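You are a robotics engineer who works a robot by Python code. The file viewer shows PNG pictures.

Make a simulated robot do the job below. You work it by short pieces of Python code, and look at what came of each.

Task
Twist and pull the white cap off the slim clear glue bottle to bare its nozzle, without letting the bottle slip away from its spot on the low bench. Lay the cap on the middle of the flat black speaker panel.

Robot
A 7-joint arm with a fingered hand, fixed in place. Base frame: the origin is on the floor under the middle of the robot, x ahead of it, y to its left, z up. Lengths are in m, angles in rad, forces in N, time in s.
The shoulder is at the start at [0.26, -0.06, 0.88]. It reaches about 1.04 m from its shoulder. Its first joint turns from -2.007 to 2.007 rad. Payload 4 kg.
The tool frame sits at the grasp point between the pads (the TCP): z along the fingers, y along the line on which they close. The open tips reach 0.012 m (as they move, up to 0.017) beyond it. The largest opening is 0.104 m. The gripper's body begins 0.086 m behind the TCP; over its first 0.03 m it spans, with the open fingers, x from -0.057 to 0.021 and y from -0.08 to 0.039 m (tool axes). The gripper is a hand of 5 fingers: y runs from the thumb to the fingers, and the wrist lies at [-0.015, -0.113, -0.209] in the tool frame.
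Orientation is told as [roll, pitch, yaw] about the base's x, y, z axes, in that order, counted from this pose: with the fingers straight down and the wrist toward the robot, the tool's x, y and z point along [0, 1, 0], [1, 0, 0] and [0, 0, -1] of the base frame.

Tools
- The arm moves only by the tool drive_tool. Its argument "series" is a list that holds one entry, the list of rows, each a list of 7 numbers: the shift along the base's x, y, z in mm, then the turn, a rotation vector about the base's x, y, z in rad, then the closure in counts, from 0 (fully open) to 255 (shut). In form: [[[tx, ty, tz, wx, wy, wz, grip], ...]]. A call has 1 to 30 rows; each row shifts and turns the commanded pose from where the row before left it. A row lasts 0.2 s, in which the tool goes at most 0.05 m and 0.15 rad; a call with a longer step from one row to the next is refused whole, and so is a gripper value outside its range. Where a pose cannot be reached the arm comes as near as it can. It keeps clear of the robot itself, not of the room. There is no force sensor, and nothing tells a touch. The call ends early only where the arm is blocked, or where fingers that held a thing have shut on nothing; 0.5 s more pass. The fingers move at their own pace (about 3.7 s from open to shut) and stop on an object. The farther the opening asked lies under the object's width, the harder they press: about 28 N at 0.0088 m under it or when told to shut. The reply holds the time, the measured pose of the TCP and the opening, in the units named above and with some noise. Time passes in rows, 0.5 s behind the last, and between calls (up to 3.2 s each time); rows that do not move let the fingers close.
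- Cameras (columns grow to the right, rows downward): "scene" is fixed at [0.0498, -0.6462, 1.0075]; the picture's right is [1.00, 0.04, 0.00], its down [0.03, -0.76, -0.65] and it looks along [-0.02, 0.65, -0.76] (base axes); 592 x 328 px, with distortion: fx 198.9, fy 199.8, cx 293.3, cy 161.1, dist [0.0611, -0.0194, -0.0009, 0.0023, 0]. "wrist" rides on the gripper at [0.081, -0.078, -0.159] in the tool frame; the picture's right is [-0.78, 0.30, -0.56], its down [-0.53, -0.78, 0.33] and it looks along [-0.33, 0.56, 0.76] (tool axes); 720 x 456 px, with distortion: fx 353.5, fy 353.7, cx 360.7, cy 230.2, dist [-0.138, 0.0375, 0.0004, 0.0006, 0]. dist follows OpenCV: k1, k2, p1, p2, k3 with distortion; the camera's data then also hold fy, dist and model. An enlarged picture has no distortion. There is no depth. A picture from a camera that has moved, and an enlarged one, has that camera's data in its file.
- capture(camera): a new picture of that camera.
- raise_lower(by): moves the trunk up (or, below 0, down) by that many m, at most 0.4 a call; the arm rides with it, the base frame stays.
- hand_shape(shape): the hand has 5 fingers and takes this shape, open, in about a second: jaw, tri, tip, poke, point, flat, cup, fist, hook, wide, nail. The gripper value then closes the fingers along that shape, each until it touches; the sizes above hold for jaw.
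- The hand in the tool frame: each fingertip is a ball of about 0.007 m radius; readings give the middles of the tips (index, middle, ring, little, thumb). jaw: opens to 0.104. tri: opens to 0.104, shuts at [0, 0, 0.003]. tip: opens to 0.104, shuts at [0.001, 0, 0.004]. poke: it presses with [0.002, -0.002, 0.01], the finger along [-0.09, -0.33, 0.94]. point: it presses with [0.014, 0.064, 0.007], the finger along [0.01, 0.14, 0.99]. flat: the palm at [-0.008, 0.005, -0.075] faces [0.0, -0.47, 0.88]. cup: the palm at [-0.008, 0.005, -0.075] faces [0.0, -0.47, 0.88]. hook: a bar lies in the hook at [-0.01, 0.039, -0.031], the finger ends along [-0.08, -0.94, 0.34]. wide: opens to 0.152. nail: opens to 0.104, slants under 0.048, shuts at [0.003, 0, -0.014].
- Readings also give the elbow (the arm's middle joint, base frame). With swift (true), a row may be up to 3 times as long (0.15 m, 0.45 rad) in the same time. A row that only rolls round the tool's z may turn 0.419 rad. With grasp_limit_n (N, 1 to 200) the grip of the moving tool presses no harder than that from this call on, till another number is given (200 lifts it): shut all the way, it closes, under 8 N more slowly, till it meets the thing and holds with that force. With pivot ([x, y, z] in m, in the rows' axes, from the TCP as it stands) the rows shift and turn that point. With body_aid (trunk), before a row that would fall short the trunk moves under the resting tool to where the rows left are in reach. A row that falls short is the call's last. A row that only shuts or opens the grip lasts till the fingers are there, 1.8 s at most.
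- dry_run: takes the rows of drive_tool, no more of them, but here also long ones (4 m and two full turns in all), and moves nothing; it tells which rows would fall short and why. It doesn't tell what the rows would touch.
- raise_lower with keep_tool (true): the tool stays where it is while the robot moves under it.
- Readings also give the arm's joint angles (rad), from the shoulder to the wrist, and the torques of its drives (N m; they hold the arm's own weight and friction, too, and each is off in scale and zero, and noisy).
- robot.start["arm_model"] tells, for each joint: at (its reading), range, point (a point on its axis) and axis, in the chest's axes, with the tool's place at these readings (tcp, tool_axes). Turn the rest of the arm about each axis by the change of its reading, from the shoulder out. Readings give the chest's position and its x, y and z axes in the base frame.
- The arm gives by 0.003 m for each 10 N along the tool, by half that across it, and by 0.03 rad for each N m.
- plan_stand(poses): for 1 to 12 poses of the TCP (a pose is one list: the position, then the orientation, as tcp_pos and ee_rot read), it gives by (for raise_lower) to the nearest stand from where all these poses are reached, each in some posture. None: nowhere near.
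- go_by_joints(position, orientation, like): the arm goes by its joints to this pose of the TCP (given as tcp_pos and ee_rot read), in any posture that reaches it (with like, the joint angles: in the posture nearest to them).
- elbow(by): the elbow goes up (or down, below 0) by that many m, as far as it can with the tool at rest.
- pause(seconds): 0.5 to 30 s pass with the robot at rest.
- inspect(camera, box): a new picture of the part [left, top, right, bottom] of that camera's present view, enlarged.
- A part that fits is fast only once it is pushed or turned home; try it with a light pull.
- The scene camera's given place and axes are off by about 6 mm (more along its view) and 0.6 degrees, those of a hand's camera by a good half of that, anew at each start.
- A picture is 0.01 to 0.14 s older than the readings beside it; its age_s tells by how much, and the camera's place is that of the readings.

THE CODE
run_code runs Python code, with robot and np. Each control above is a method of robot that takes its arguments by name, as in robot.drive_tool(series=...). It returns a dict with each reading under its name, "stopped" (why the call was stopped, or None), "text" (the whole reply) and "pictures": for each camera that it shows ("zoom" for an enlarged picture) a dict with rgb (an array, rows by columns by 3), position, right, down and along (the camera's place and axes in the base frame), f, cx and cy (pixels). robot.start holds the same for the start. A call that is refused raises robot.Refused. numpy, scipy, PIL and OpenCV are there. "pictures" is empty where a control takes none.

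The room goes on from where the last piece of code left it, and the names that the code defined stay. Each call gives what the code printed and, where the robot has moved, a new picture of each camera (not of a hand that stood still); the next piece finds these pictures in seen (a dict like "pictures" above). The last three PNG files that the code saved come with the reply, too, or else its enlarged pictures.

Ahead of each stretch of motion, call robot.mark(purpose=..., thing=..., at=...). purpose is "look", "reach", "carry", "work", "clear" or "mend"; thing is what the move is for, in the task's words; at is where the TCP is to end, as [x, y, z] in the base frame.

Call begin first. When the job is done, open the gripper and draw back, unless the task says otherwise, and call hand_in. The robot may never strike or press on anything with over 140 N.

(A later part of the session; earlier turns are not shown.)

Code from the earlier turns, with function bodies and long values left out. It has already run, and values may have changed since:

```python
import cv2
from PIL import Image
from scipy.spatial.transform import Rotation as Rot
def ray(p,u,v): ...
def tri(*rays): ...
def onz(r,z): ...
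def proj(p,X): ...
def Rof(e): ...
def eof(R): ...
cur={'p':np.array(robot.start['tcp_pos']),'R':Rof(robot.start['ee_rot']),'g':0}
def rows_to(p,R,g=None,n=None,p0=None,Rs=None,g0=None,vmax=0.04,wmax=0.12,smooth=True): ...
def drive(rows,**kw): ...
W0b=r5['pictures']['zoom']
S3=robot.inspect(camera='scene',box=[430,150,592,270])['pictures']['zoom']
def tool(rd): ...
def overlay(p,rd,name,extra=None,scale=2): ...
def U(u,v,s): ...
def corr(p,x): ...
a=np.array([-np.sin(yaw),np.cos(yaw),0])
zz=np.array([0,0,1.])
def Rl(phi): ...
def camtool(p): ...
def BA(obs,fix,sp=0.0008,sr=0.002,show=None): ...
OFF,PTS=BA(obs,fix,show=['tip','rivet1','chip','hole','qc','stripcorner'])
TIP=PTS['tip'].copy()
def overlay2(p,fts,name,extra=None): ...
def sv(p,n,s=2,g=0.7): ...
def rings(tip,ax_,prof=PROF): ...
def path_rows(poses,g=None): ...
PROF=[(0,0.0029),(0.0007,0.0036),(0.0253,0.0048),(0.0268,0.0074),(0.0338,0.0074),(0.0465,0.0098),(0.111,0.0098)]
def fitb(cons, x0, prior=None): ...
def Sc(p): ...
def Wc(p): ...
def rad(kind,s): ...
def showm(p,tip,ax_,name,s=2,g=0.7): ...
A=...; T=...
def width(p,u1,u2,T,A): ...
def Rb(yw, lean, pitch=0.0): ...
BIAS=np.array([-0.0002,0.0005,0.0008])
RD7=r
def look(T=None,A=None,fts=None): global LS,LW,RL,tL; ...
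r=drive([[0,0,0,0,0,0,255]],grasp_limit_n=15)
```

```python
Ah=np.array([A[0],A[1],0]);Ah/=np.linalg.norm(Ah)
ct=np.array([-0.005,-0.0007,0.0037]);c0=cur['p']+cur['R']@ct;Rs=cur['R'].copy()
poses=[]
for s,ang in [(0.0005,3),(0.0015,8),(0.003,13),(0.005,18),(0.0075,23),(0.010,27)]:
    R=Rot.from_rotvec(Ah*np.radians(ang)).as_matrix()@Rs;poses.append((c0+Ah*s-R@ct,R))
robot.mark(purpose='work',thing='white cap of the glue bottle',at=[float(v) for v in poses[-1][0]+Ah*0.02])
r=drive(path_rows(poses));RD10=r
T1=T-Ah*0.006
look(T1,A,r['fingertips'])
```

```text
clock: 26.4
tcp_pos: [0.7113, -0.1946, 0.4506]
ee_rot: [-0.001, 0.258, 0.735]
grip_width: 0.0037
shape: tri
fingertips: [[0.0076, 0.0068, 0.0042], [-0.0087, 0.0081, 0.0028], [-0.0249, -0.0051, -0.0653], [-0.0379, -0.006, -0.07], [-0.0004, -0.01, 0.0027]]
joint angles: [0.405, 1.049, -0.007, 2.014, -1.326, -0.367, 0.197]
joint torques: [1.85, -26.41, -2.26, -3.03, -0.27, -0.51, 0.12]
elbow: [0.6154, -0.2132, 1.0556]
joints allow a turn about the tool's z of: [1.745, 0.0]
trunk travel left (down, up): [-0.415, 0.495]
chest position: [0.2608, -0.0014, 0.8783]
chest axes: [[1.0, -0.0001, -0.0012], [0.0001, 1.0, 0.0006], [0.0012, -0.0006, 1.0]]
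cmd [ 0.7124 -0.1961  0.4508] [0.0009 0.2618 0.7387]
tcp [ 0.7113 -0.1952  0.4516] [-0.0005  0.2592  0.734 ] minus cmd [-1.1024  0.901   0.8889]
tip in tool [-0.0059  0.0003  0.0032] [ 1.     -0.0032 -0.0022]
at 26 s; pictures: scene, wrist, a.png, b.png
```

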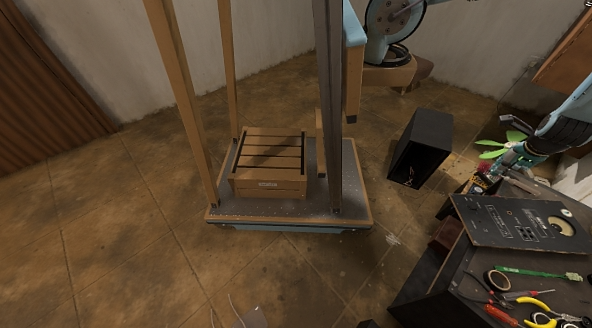

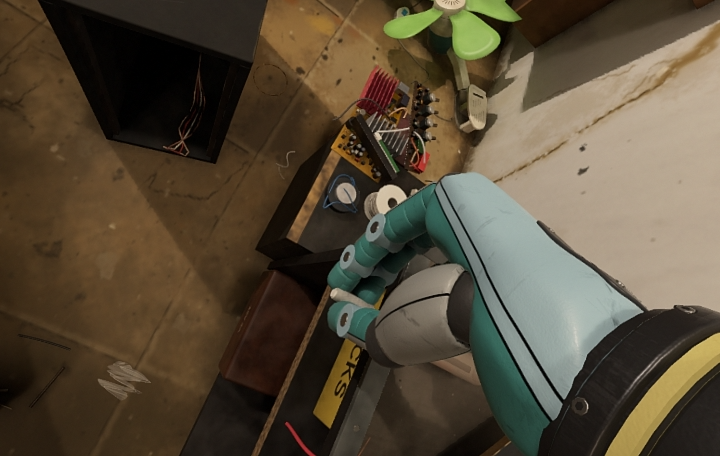

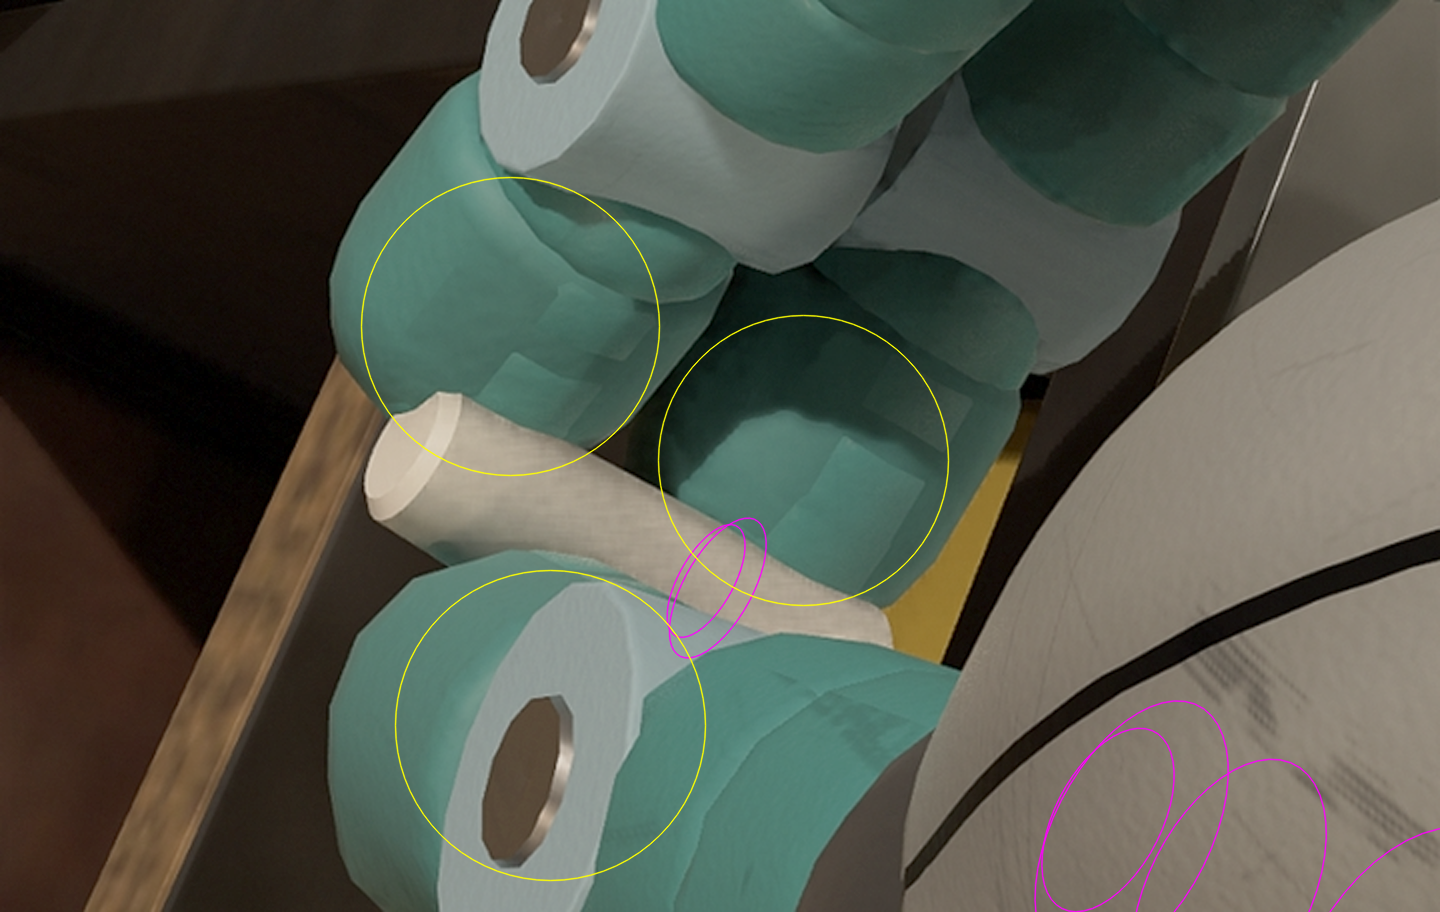

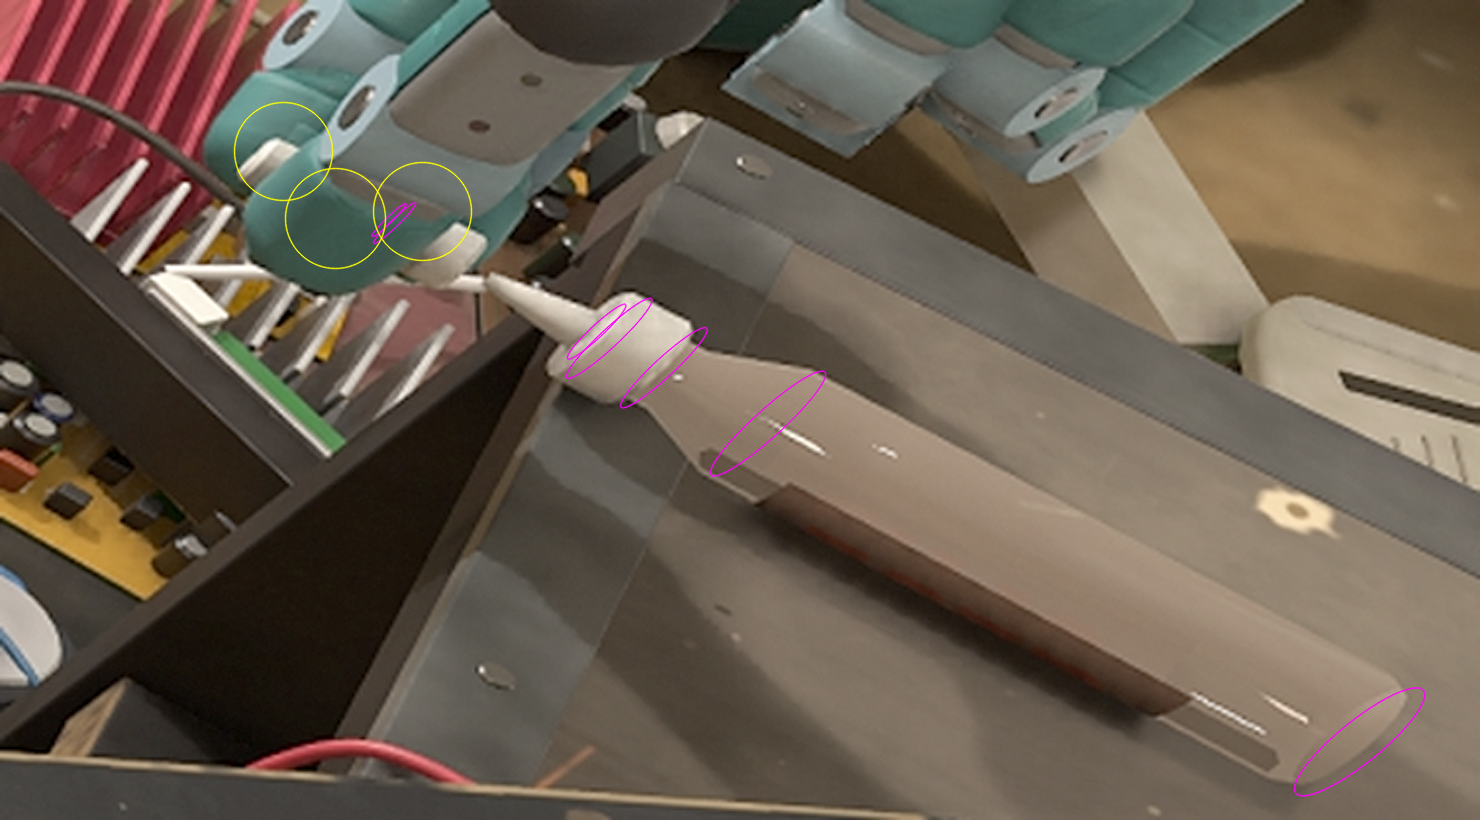

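```python
SP=Sc(robot.inspect(camera='scene',box=[440,180,592,265])['pictures']['zoom'])
zp=0.4737
S3c=corr(S3,OFF['S']);W0c=corr(W0b,OFF['A'])
cs=np.array([onz(ray(S3c,*uv),zp) for uv in [(160,119),(452,139),(574,283),(223,256)]])
cw=np.array([onz(ray(W0c,*uv),zp) for uv in [(151,248),(387,44),(378,424)]])
print(cs,cs.mean(0),(cw[1]+cw[2])/2,[PTS[k] for k in('screw1','screw2','qc','hole')])
PC=(cs.mean(0)+(cw[1]+cw[2])/2)/2
def ortho(p,z,x0,x1,y0,y1,res=0.0003):
    xs=np.arange(x0,x1,res);ys=np.arange(y1,y0,-res);X,Y=np.meshgrid(xs,ys)
    uv=proj(p,np.stack([X.ravel(),Y.ravel(),np.full(X.size,z)],1)).reshape(*X.shape,2).astype(np.float32)
    im=cv2.remap(np.ascontiguousarray(p['rgb']),uv[...,0],uv[...,1],cv2.INTER_CUBIC)
    im=np.ascontiguousarray((255*(im/255.)**0.7).astype(np.uint8))
    cv2.drawMarker(im,(int((PC[0]-x0)/res),int((y1-PC[1])/res)),(255,0,255),cv2.MARKER_CROSS,30,1)
    return im
Image.fromarray(ortho(SP,zp,0.47,0.83,-0.49,-0.28)).save('a.png')
Image.fromarray(ortho(W0c,zp,0.47,0.83,-0.49,-0.28)).save('b.png')
from scipy.spatial.transform import Slerp
p0=cur['p'].copy();p3=np.array([PC[0],PC[1],zp+0.030])-BIAS
Re=Rb(0.35,-3);p3=p3-Re@np.array([-0.002,-0.001,0])
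ctrl=np.array([p0,p0+Ah*0.035+zz*0.01,p0+zz*0.11,p3+np.array([0.015,0.04,0.07]),p3+zz*0.04,p3])
from math import comb
sl=Slerp([0,1],Rot.from_matrix([cur['R'],Re]));poses=[]
for t in np.linspace(0,1,16)[1:]:
    s=3*t*t-2*t**3
    poses.append((sum(comb(5,i)*s**i*(1-s)**(5-i)*ctrl[i] for i in range(6)),sl(s).as_matrix()))
print(np.array([q[0] for q in poses]))
carry=path_rows(poses);print(np.max([np.linalg.norm(q[:3]) for q in carry]))
print(robot.dry_run(series=[carry])['text'])
```

```text
[[ 0.5027 -0.3033  0.4737]
 [ 0.8027 -0.3185  0.4737]
 [ 0.7964 -0.4657  0.4737]
 [ 0.4938 -0.452   0.4737]] [ 0.6489 -0.3849  0.4737] [ 0.65   -0.386   0.4737] [array([ 0.6546, -0.315 ,  0.4731]), array([ 0.7589, -0.3233,  0.474 ]), array([ 0.7907, -0.3553,  0.4734]), array([ 0.6351, -0.3605,  0.4744])]
[[ 0.7109 -0.1946  0.4515]
 [ 0.7076 -0.1911  0.4551]
 [ 0.704  -0.1889  0.4638]
 [ 0.7008 -0.1918  0.4786]
 [ 0.6975 -0.2035  0.498 ]
 [ 0.6929 -0.2255  0.5182]
 [ 0.6863 -0.2561  0.5349]
 [ 0.6777 -0.291   0.545 ]
 [ 0.6687 -0.3242  0.5472]
 [ 0.6607 -0.351   0.5424]
 [ 0.655  -0.3691  0.5332]
 [ 0.6517 -0.3788  0.5223]
 [ 0.6503 -0.3827  0.5124]
 [ 0.65   -0.3836  0.5055]
 [ 0.6499 -0.3837  0.503 ]]
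37.25098688398949
every row is in reach
fingertips at the last pose, as now bent (base frame): [[0.653, -0.372, 0.501], [0.66, -0.387, 0.502], [0.65, -0.408, 0.569], [0.653, -0.42, 0.574], [0.64, -0.385, 0.501]]
at 26 s; pictures: scene, wrist, a.png, b.png
```

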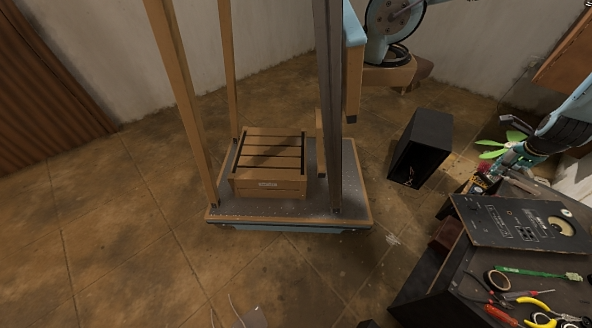

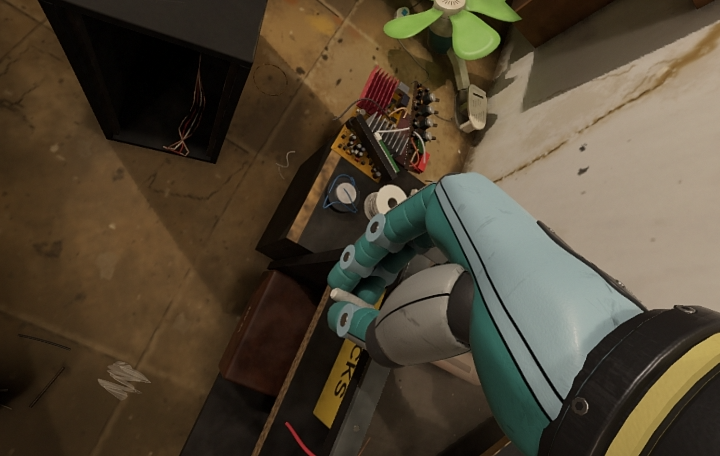

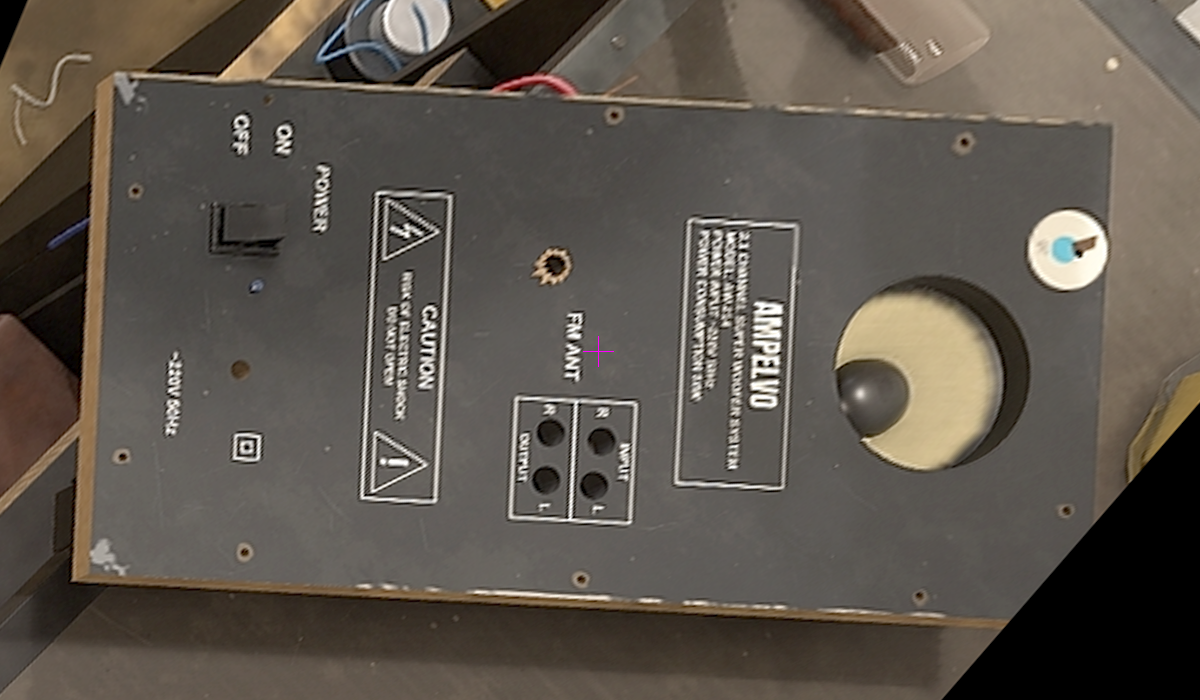

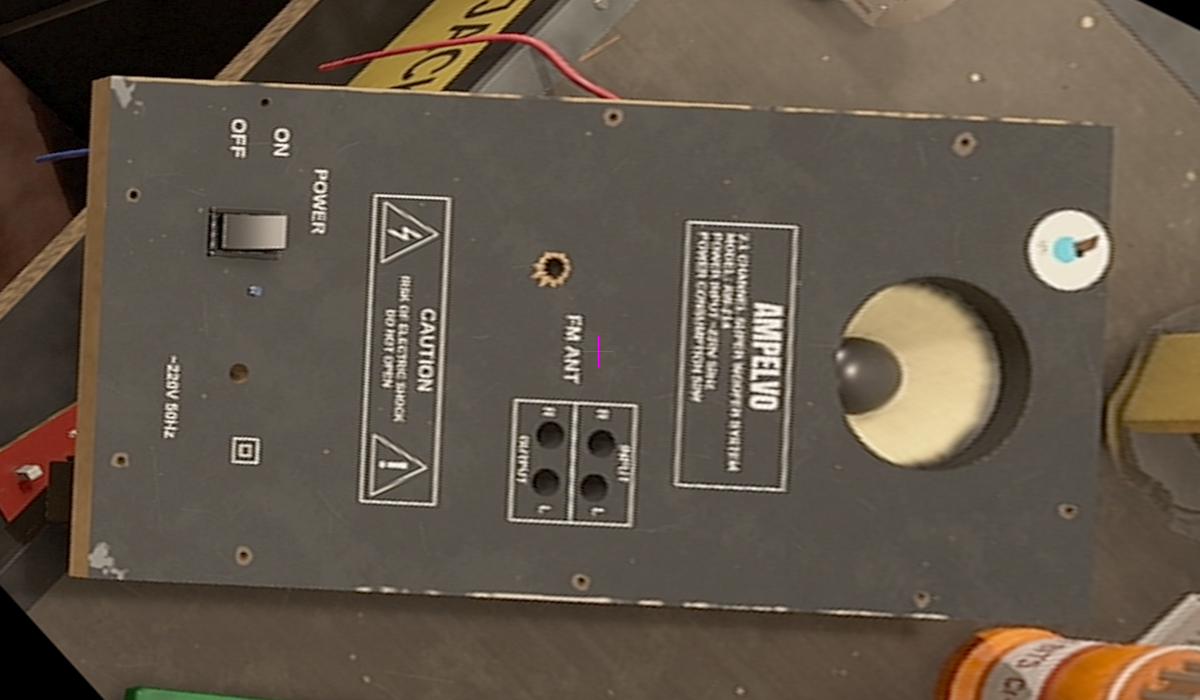

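```python
robot.mark(purpose='carry',thing='white cap',at=[0.6497,-0.3832,0.485])
r=drive(carry);RD11=r
```

```text
clock: 29.8
tcp_pos: [0.6495, -0.3816, 0.5036]
ee_rot: [-0.001, -0.052, 0.349]
grip_width: 0.0034
shape: tri
fingertips: [[0.0076, 0.0068, 0.0042], [-0.0082, 0.0084, 0.004], [-0.0249, -0.0051, -0.0653], [-0.0379, -0.006, -0.07], [0.0005, -0.0092, 0.003]]
joint angles: [0.859, 1.002, -0.096, 2.011, -1.417, -0.747, 0.216]
joint torques: [2.62, -25.69, -2.66, -3.08, -0.04, -0.81, 0.08]
elbow: [0.5042, -0.3468, 1.0752]
joints allow a turn about the tool's z of: [2.094, -4.887]
trunk travel left (down, up): [-0.415, 0.495]
chest position: [0.2607, -0.0017, 0.8784]
chest axes: [[1.0, -0.0001, -0.0011], [0.0001, 1.0, 0.001], [0.0011, -0.001, 1.0]]
cmd [ 0.6499 -0.3837  0.503 ] [-0.     -0.0524  0.35  ]
at 30 s; pictures: scene, wrist
```

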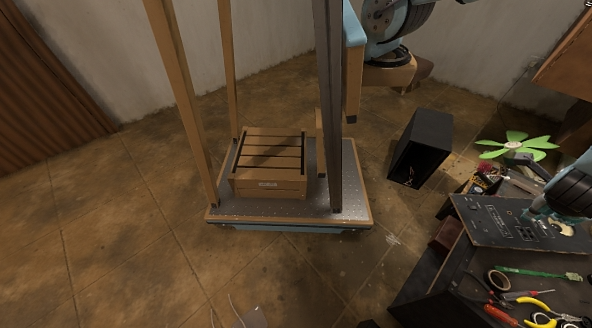

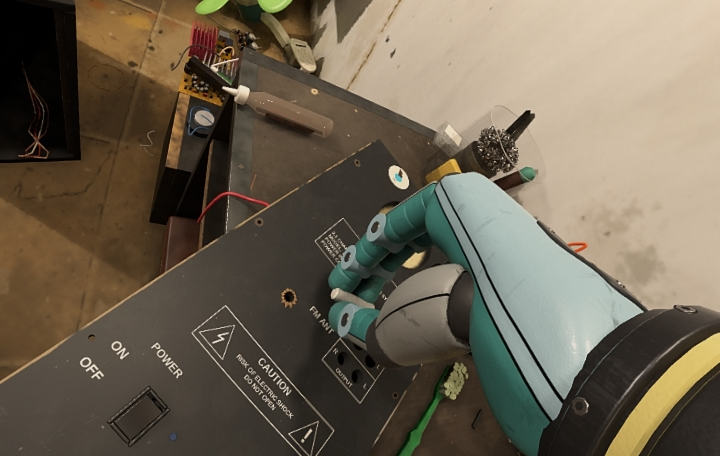

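```python
K1=robot.inspect(camera='wrist',box=[240,235,440,385])['pictures']['zoom']
SK=robot.inspect(camera='scene',box=[490,190,570,240])['pictures']['zoom']
tK,RK=camtool(K1);print(tK,eof(RK),tK-cur['p'])
Image.fromarray(ortho(Wc(K1),zp,0.47,0.83,-0.49,-0.28)).save('a.png')
sv(K1,'b.png');sv(SK,'c.png')
```

```text
[ 0.6491 -0.3822  0.5035] [ 0.001  -0.0525  0.3486] [-0.0009  0.0015  0.0005]
at 30 s; pictures: a.png, b.png, c.png
```

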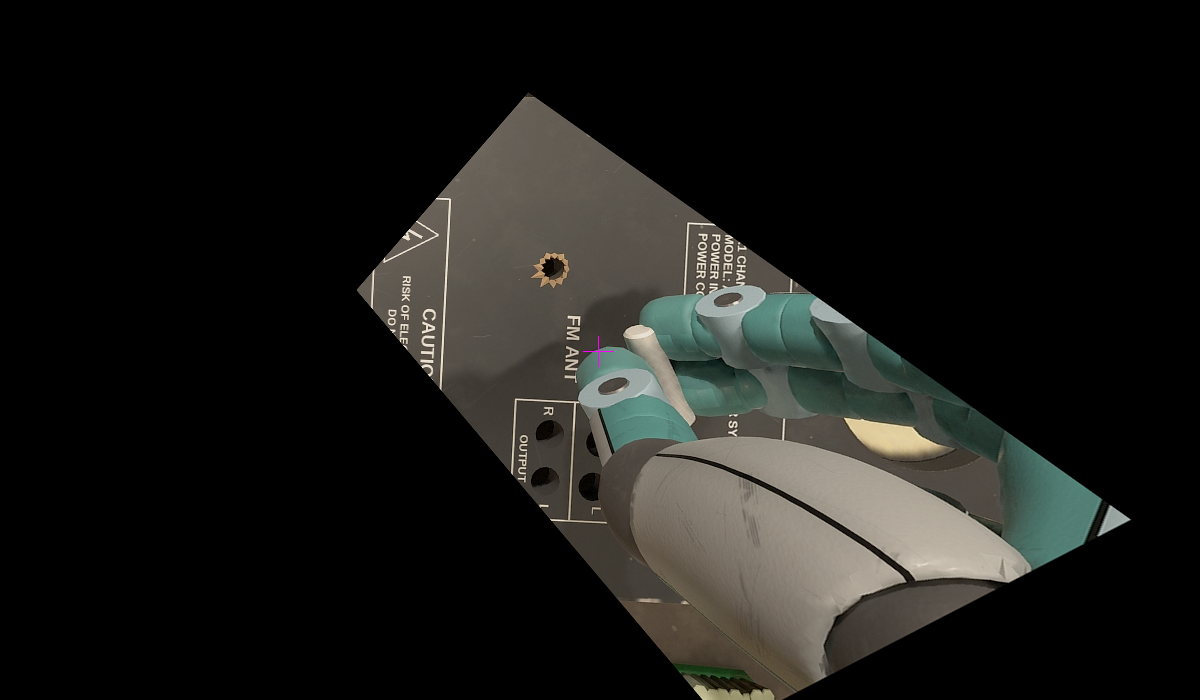

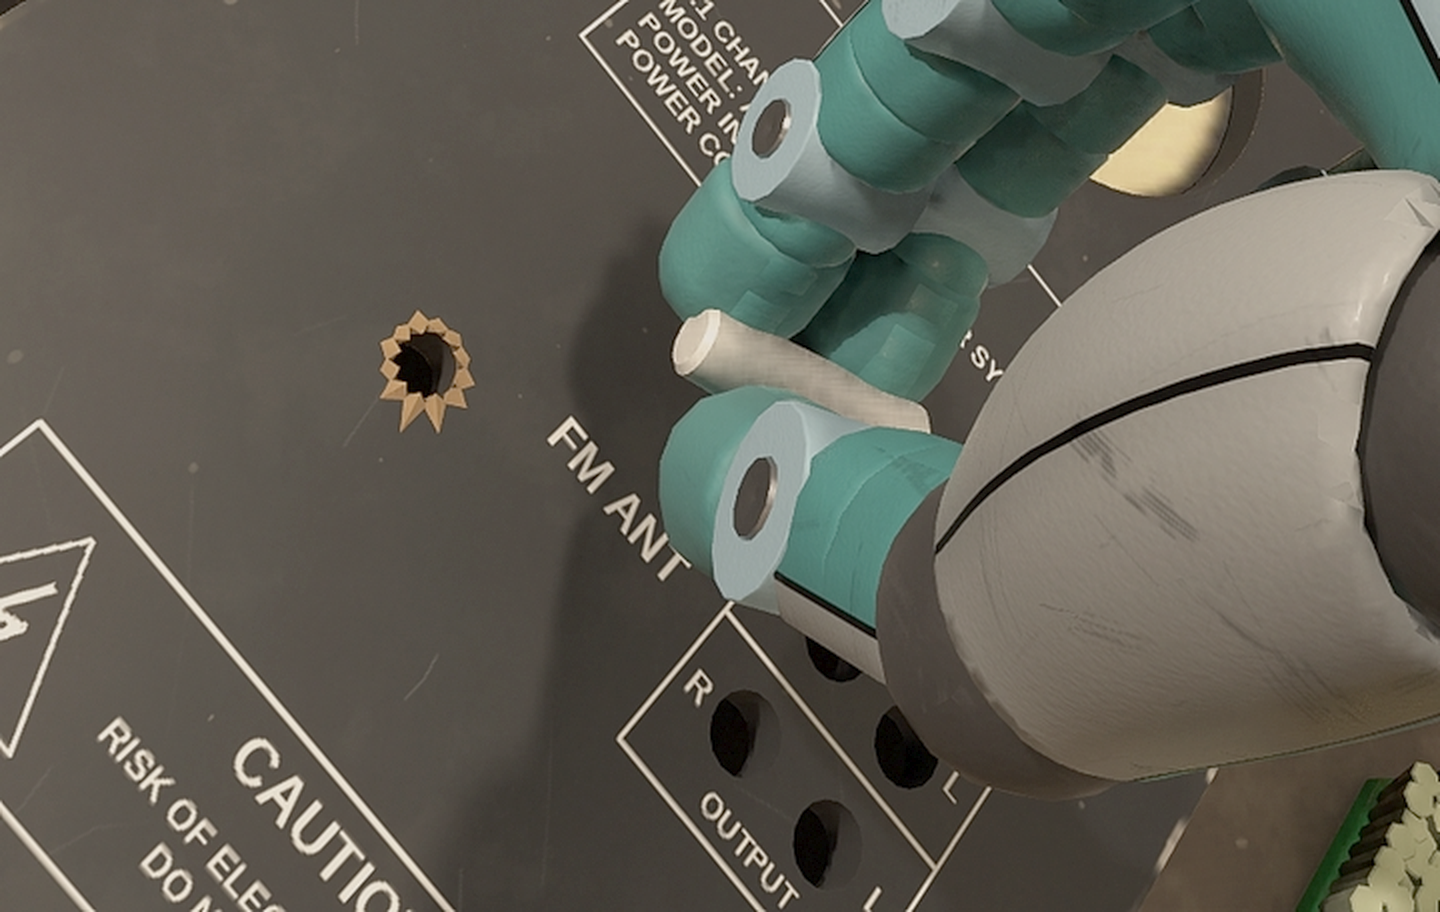

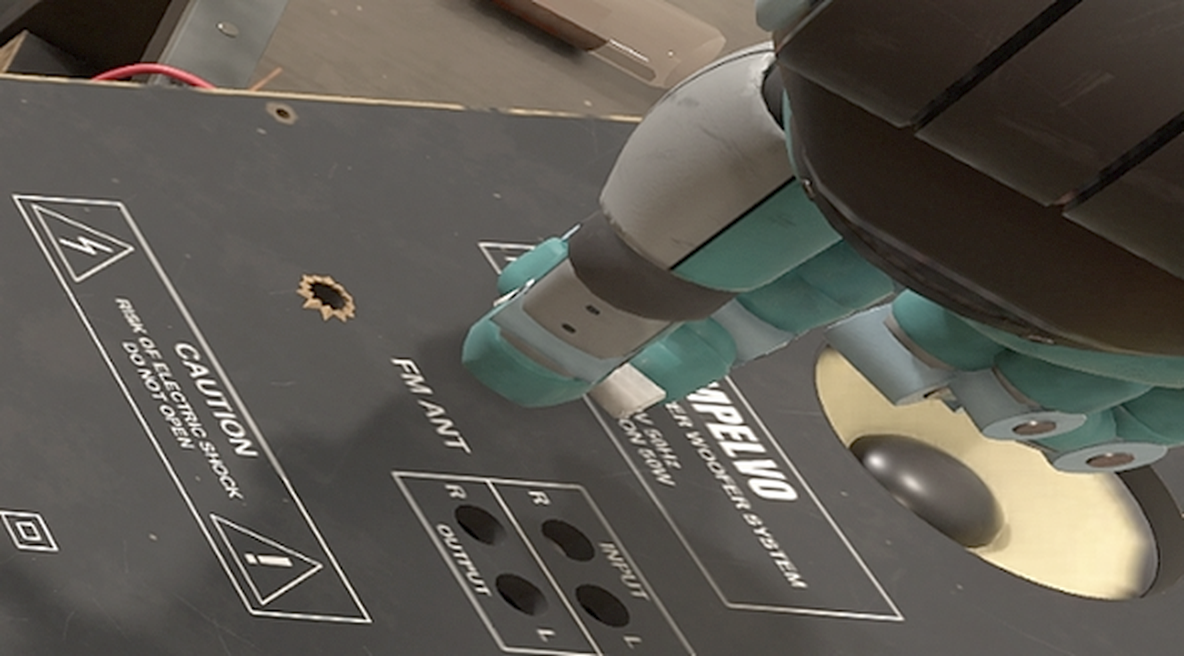

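```python
rows=rows_to(cur['p']+np.array([0.0007,-0.0005,-0.0186]),cur['R'],n=5)+[[0,0,0,0,0,0,255],[0,0,0,0,0,0,255],[0,0,0,0,0,0,218]]
r=drive(rows);RD12=r
```

```text
clock: 32.8
tcp_pos: [0.649, -0.3827, 0.4852]
ee_rot: [-0.003, -0.051, 0.348]
grip_width: 0.0162
shape: tri
fingertips: [[0.0081, 0.0113, 0.0028], [-0.0095, 0.0098, 0.0016], [-0.0244, -0.0071, -0.0593], [-0.0357, -0.007, -0.0644], [0.0008, -0.0064, -0.0005]]
joint angles: [0.859, 1.045, -0.093, 1.988, -1.388, -0.747, 0.185]
joint torques: [2.54, -25.69, -2.27, -3.46, -0.04, -0.99, 0.07]
elbow: [0.511, -0.3554, 1.0587]
joints allow a turn about the tool's z of: [2.094, -4.887]
trunk travel left (down, up): [-0.415, 0.495]
chest position: [0.2607, -0.0017, 0.8784]
chest axes: [[1.0, 0.0, -0.001], [0.0, 1.0, 0.001], [0.001, -0.001, 1.0]]
cmd [ 0.6506 -0.3842  0.4844] [-0.     -0.0524  0.35  ]
at 33 s; pictures: scene, wrist
```

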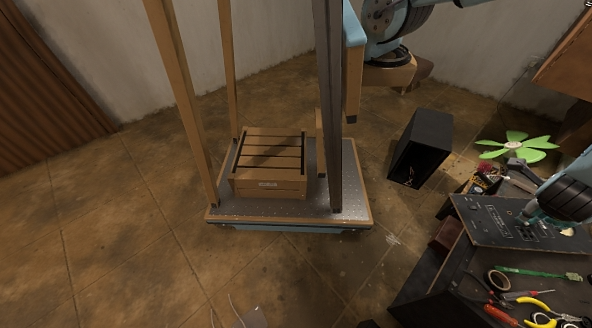

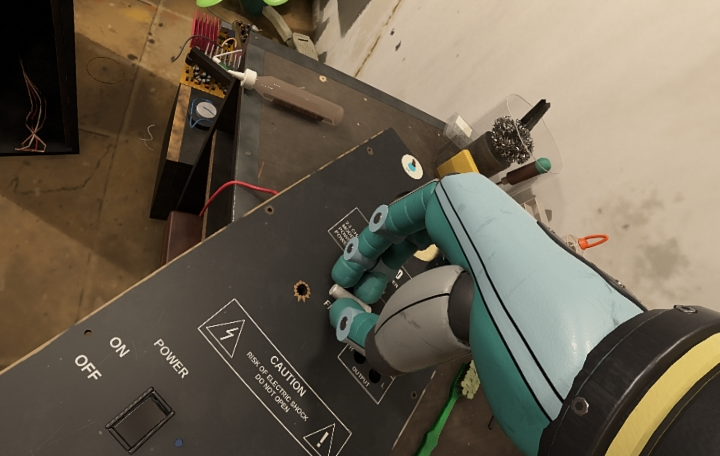

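```python
K2=robot.inspect(camera='wrist',box=[290,245,420,340])['pictures']['zoom']
SK2=robot.inspect(camera='scene',box=[490,190,570,240])['pictures']['zoom']
print(camtool(K2)[0])
```

```text
[ 0.6506 -0.3831  0.4849]
at 33 s; pictures: 078_zoom.png, 079_zoom.png
```

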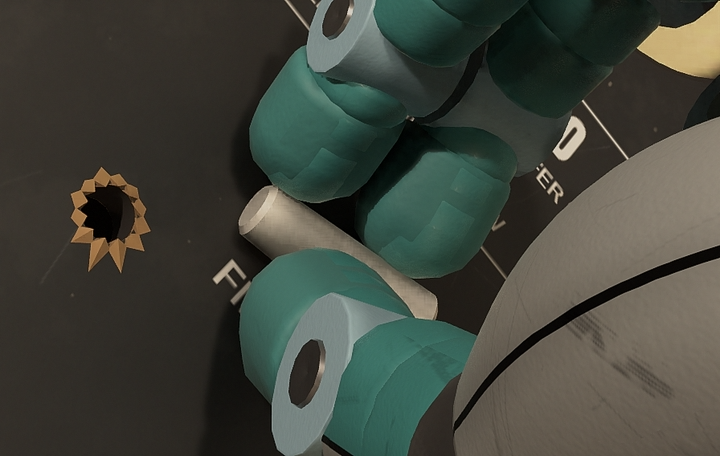

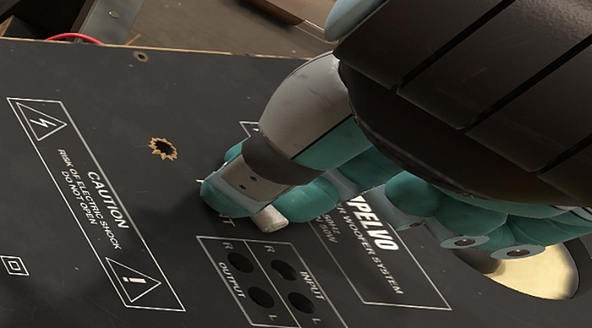

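```python
robot.mark(purpose='clear',thing='white cap',at=[0.60,-0.39,0.62])
r=drive([[0,0,0.5,0,0,0,205],[0,0,1,0,0,0,195],[0,0,1,0,0,0,188],[0,0,1.5,0,0,0,182]]);RD13=r
K3=robot.inspect(camera='wrist',box=[290,245,420,340])['pictures']['zoom']
```

```text
clock: 34.5
tcp_pos: [0.6481, -0.3826, 0.4889]
ee_rot: [-0.003, -0.052, 0.347]
grip_width: 0.0293
shape: tri
fingertips: [[0.0087, 0.0217, 0.0039], [-0.0093, 0.0225, 0.004], [-0.0248, -0.0069, -0.0564], [-0.0368, -0.0077, -0.0618], [0.0, -0.0254, 0.0041]]
joint angles: [0.859, 1.035, -0.093, 1.995, -1.395, -0.747, 0.192]
joint torques: [2.26, -26.53, -2.56, -3.37, -0.11, -1.01, 0.07]
elbow: [0.5099, -0.3536, 1.0647]
joints allow a turn about the tool's z of: [2.094, -4.887]
trunk travel left (down, up): [-0.415, 0.495]
chest position: [0.2607, -0.0017, 0.8784]
chest axes: [[1.0, 0.0, -0.0011], [0.0, 1.0, 0.001], [0.0011, -0.001, 1.0]]
cmd [ 0.6506 -0.3842  0.4884] [-0.     -0.0524  0.35  ]
at 34 s; pictures: scene, wrist, 081_zoom.png
```

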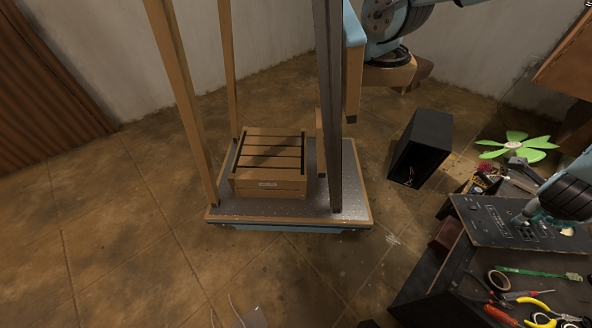

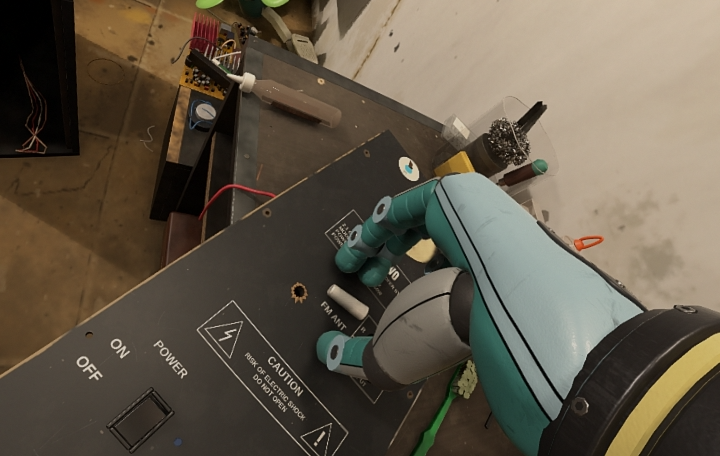

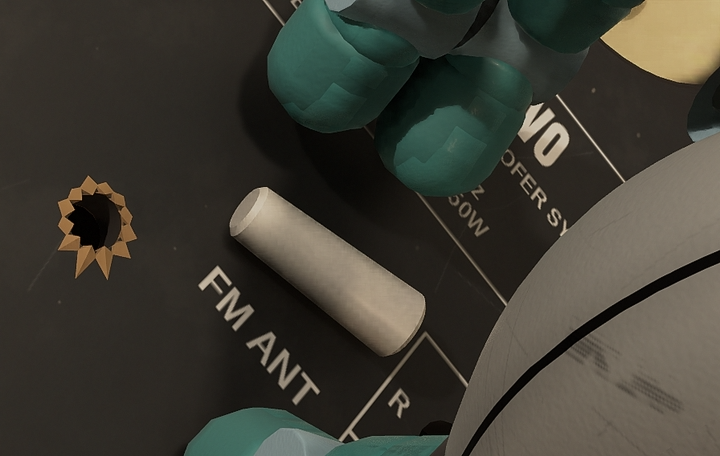

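```python
p0=cur['p'].copy();p2=np.array([0.60,-0.39,0.62]);p1=p0+zz*0.08;poses=[]
for t in np.linspace(0,1,10)[1:]:
    s=3*t*t-2*t**3
    poses.append(((1-s)**2*p0+2*s*(1-s)*p1+s*s*p2,cur['R'],round(182*(1-t))))
r=drive(path_rows(poses))
```

```text
clock: 37.0
tcp_pos: [0.5988, -0.3895, 0.6218]
ee_rot: [-0.001, -0.054, 0.348]
grip_width: 0.0934
shape: tri
fingertips: [[0.0085, 0.054, 0.0041], [-0.0091, 0.0521, 0.0041], [-0.0248, -0.0069, -0.0564], [-0.0368, -0.0077, -0.0618], [0.0005, -0.0538, 0.0026]]
joint angles: [0.885, 0.716, -0.183, 2.161, -1.655, -0.803, 0.407]
joint torques: [1.78, -22.96, -3.42, -4.6, -0.04, -0.91, 0.13]
elbow: [0.4458, -0.3041, 1.1714]
joints allow a turn about the tool's z of: [5.236, -4.712]
trunk travel left (down, up): [-0.415, 0.495]
chest position: [0.2606, -0.0016, 0.8784]
chest axes: [[1.0, 0.0, -0.001], [0.0, 1.0, 0.001], [0.001, -0.001, 1.0]]
cmd [ 0.6  -0.39  0.62] [-0.     -0.0524  0.35  ]
at 37 s; pictures: scene, wrist
```

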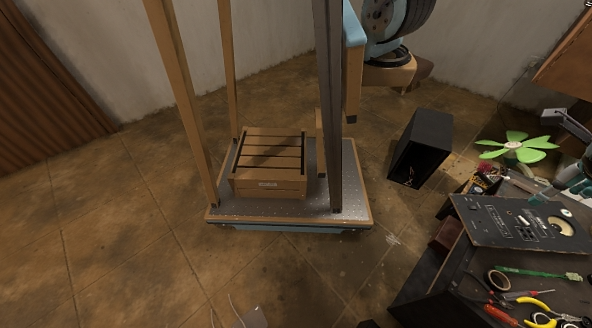

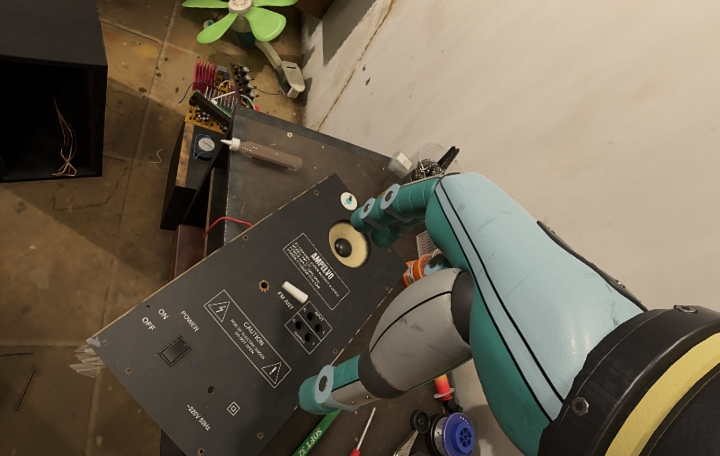

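```python
SF=Sc(robot.inspect(camera='scene',box=[490,190,570,240])['pictures']['zoom'])
SF2=Sc(robot.inspect(camera='scene',box=[484,164,540,198])['pictures']['zoom'])
SP2=Sc(robot.inspect(camera='scene',box=[440,180,592,265])['pictures']['zoom'])
Image.fromarray(ortho(SP2,zp+0.0043,0.47,0.83,-0.49,-0.28)).save('a.png')
showm(SF2,TIP,a,'b.png');sv(SF,'c.png')
```

```text
at 38 s; pictures: a.png, b.png, c.png
```

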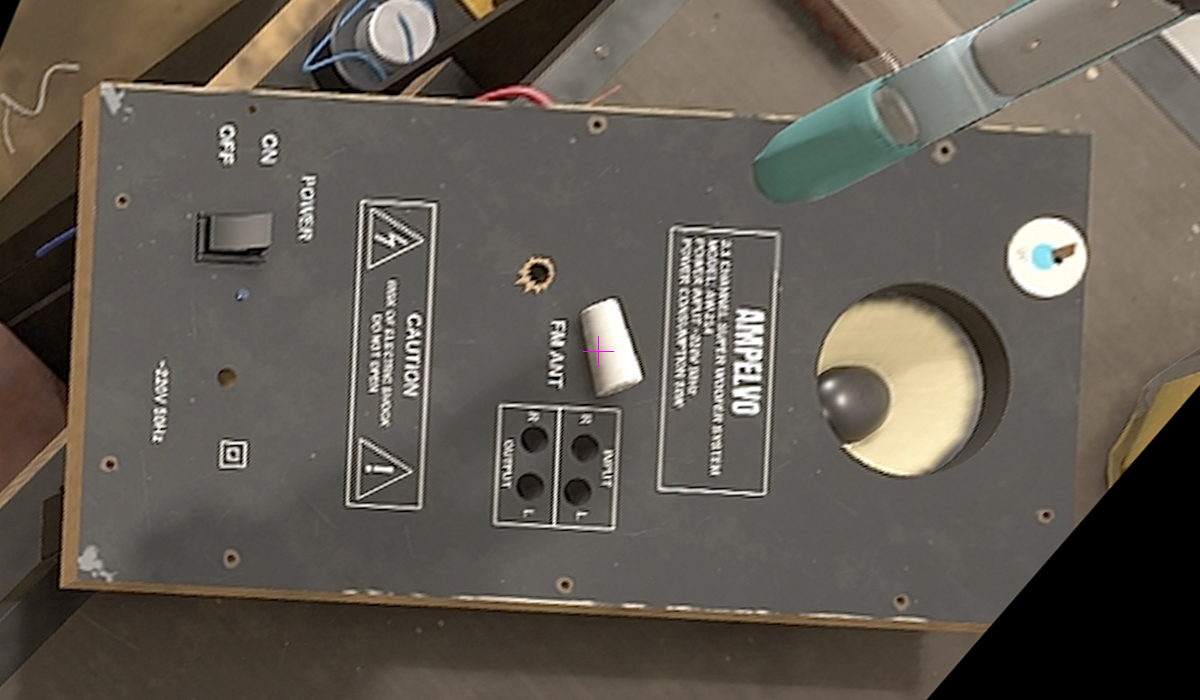

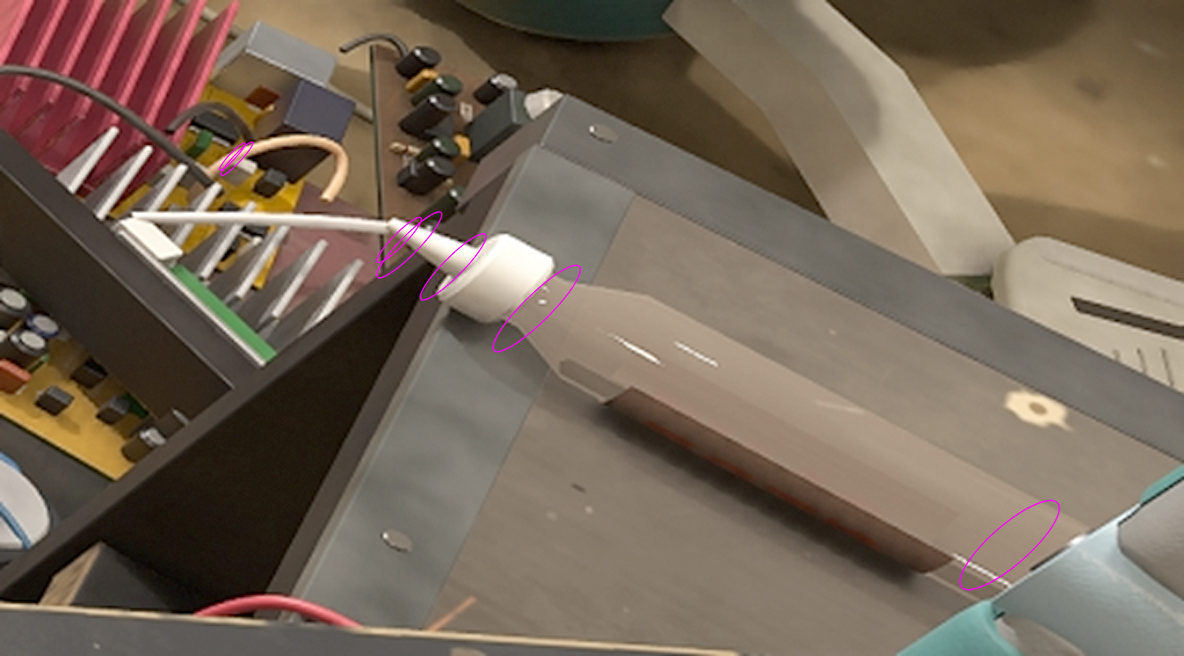

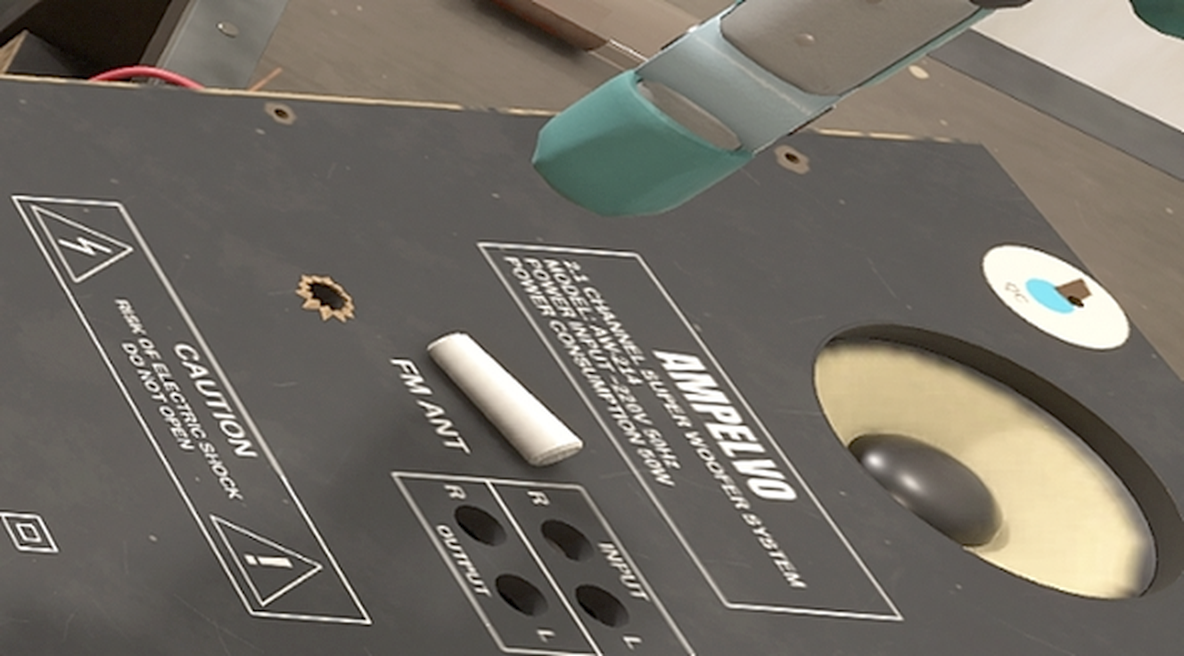

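Request:
hand_in()

```text
Handed in.
```

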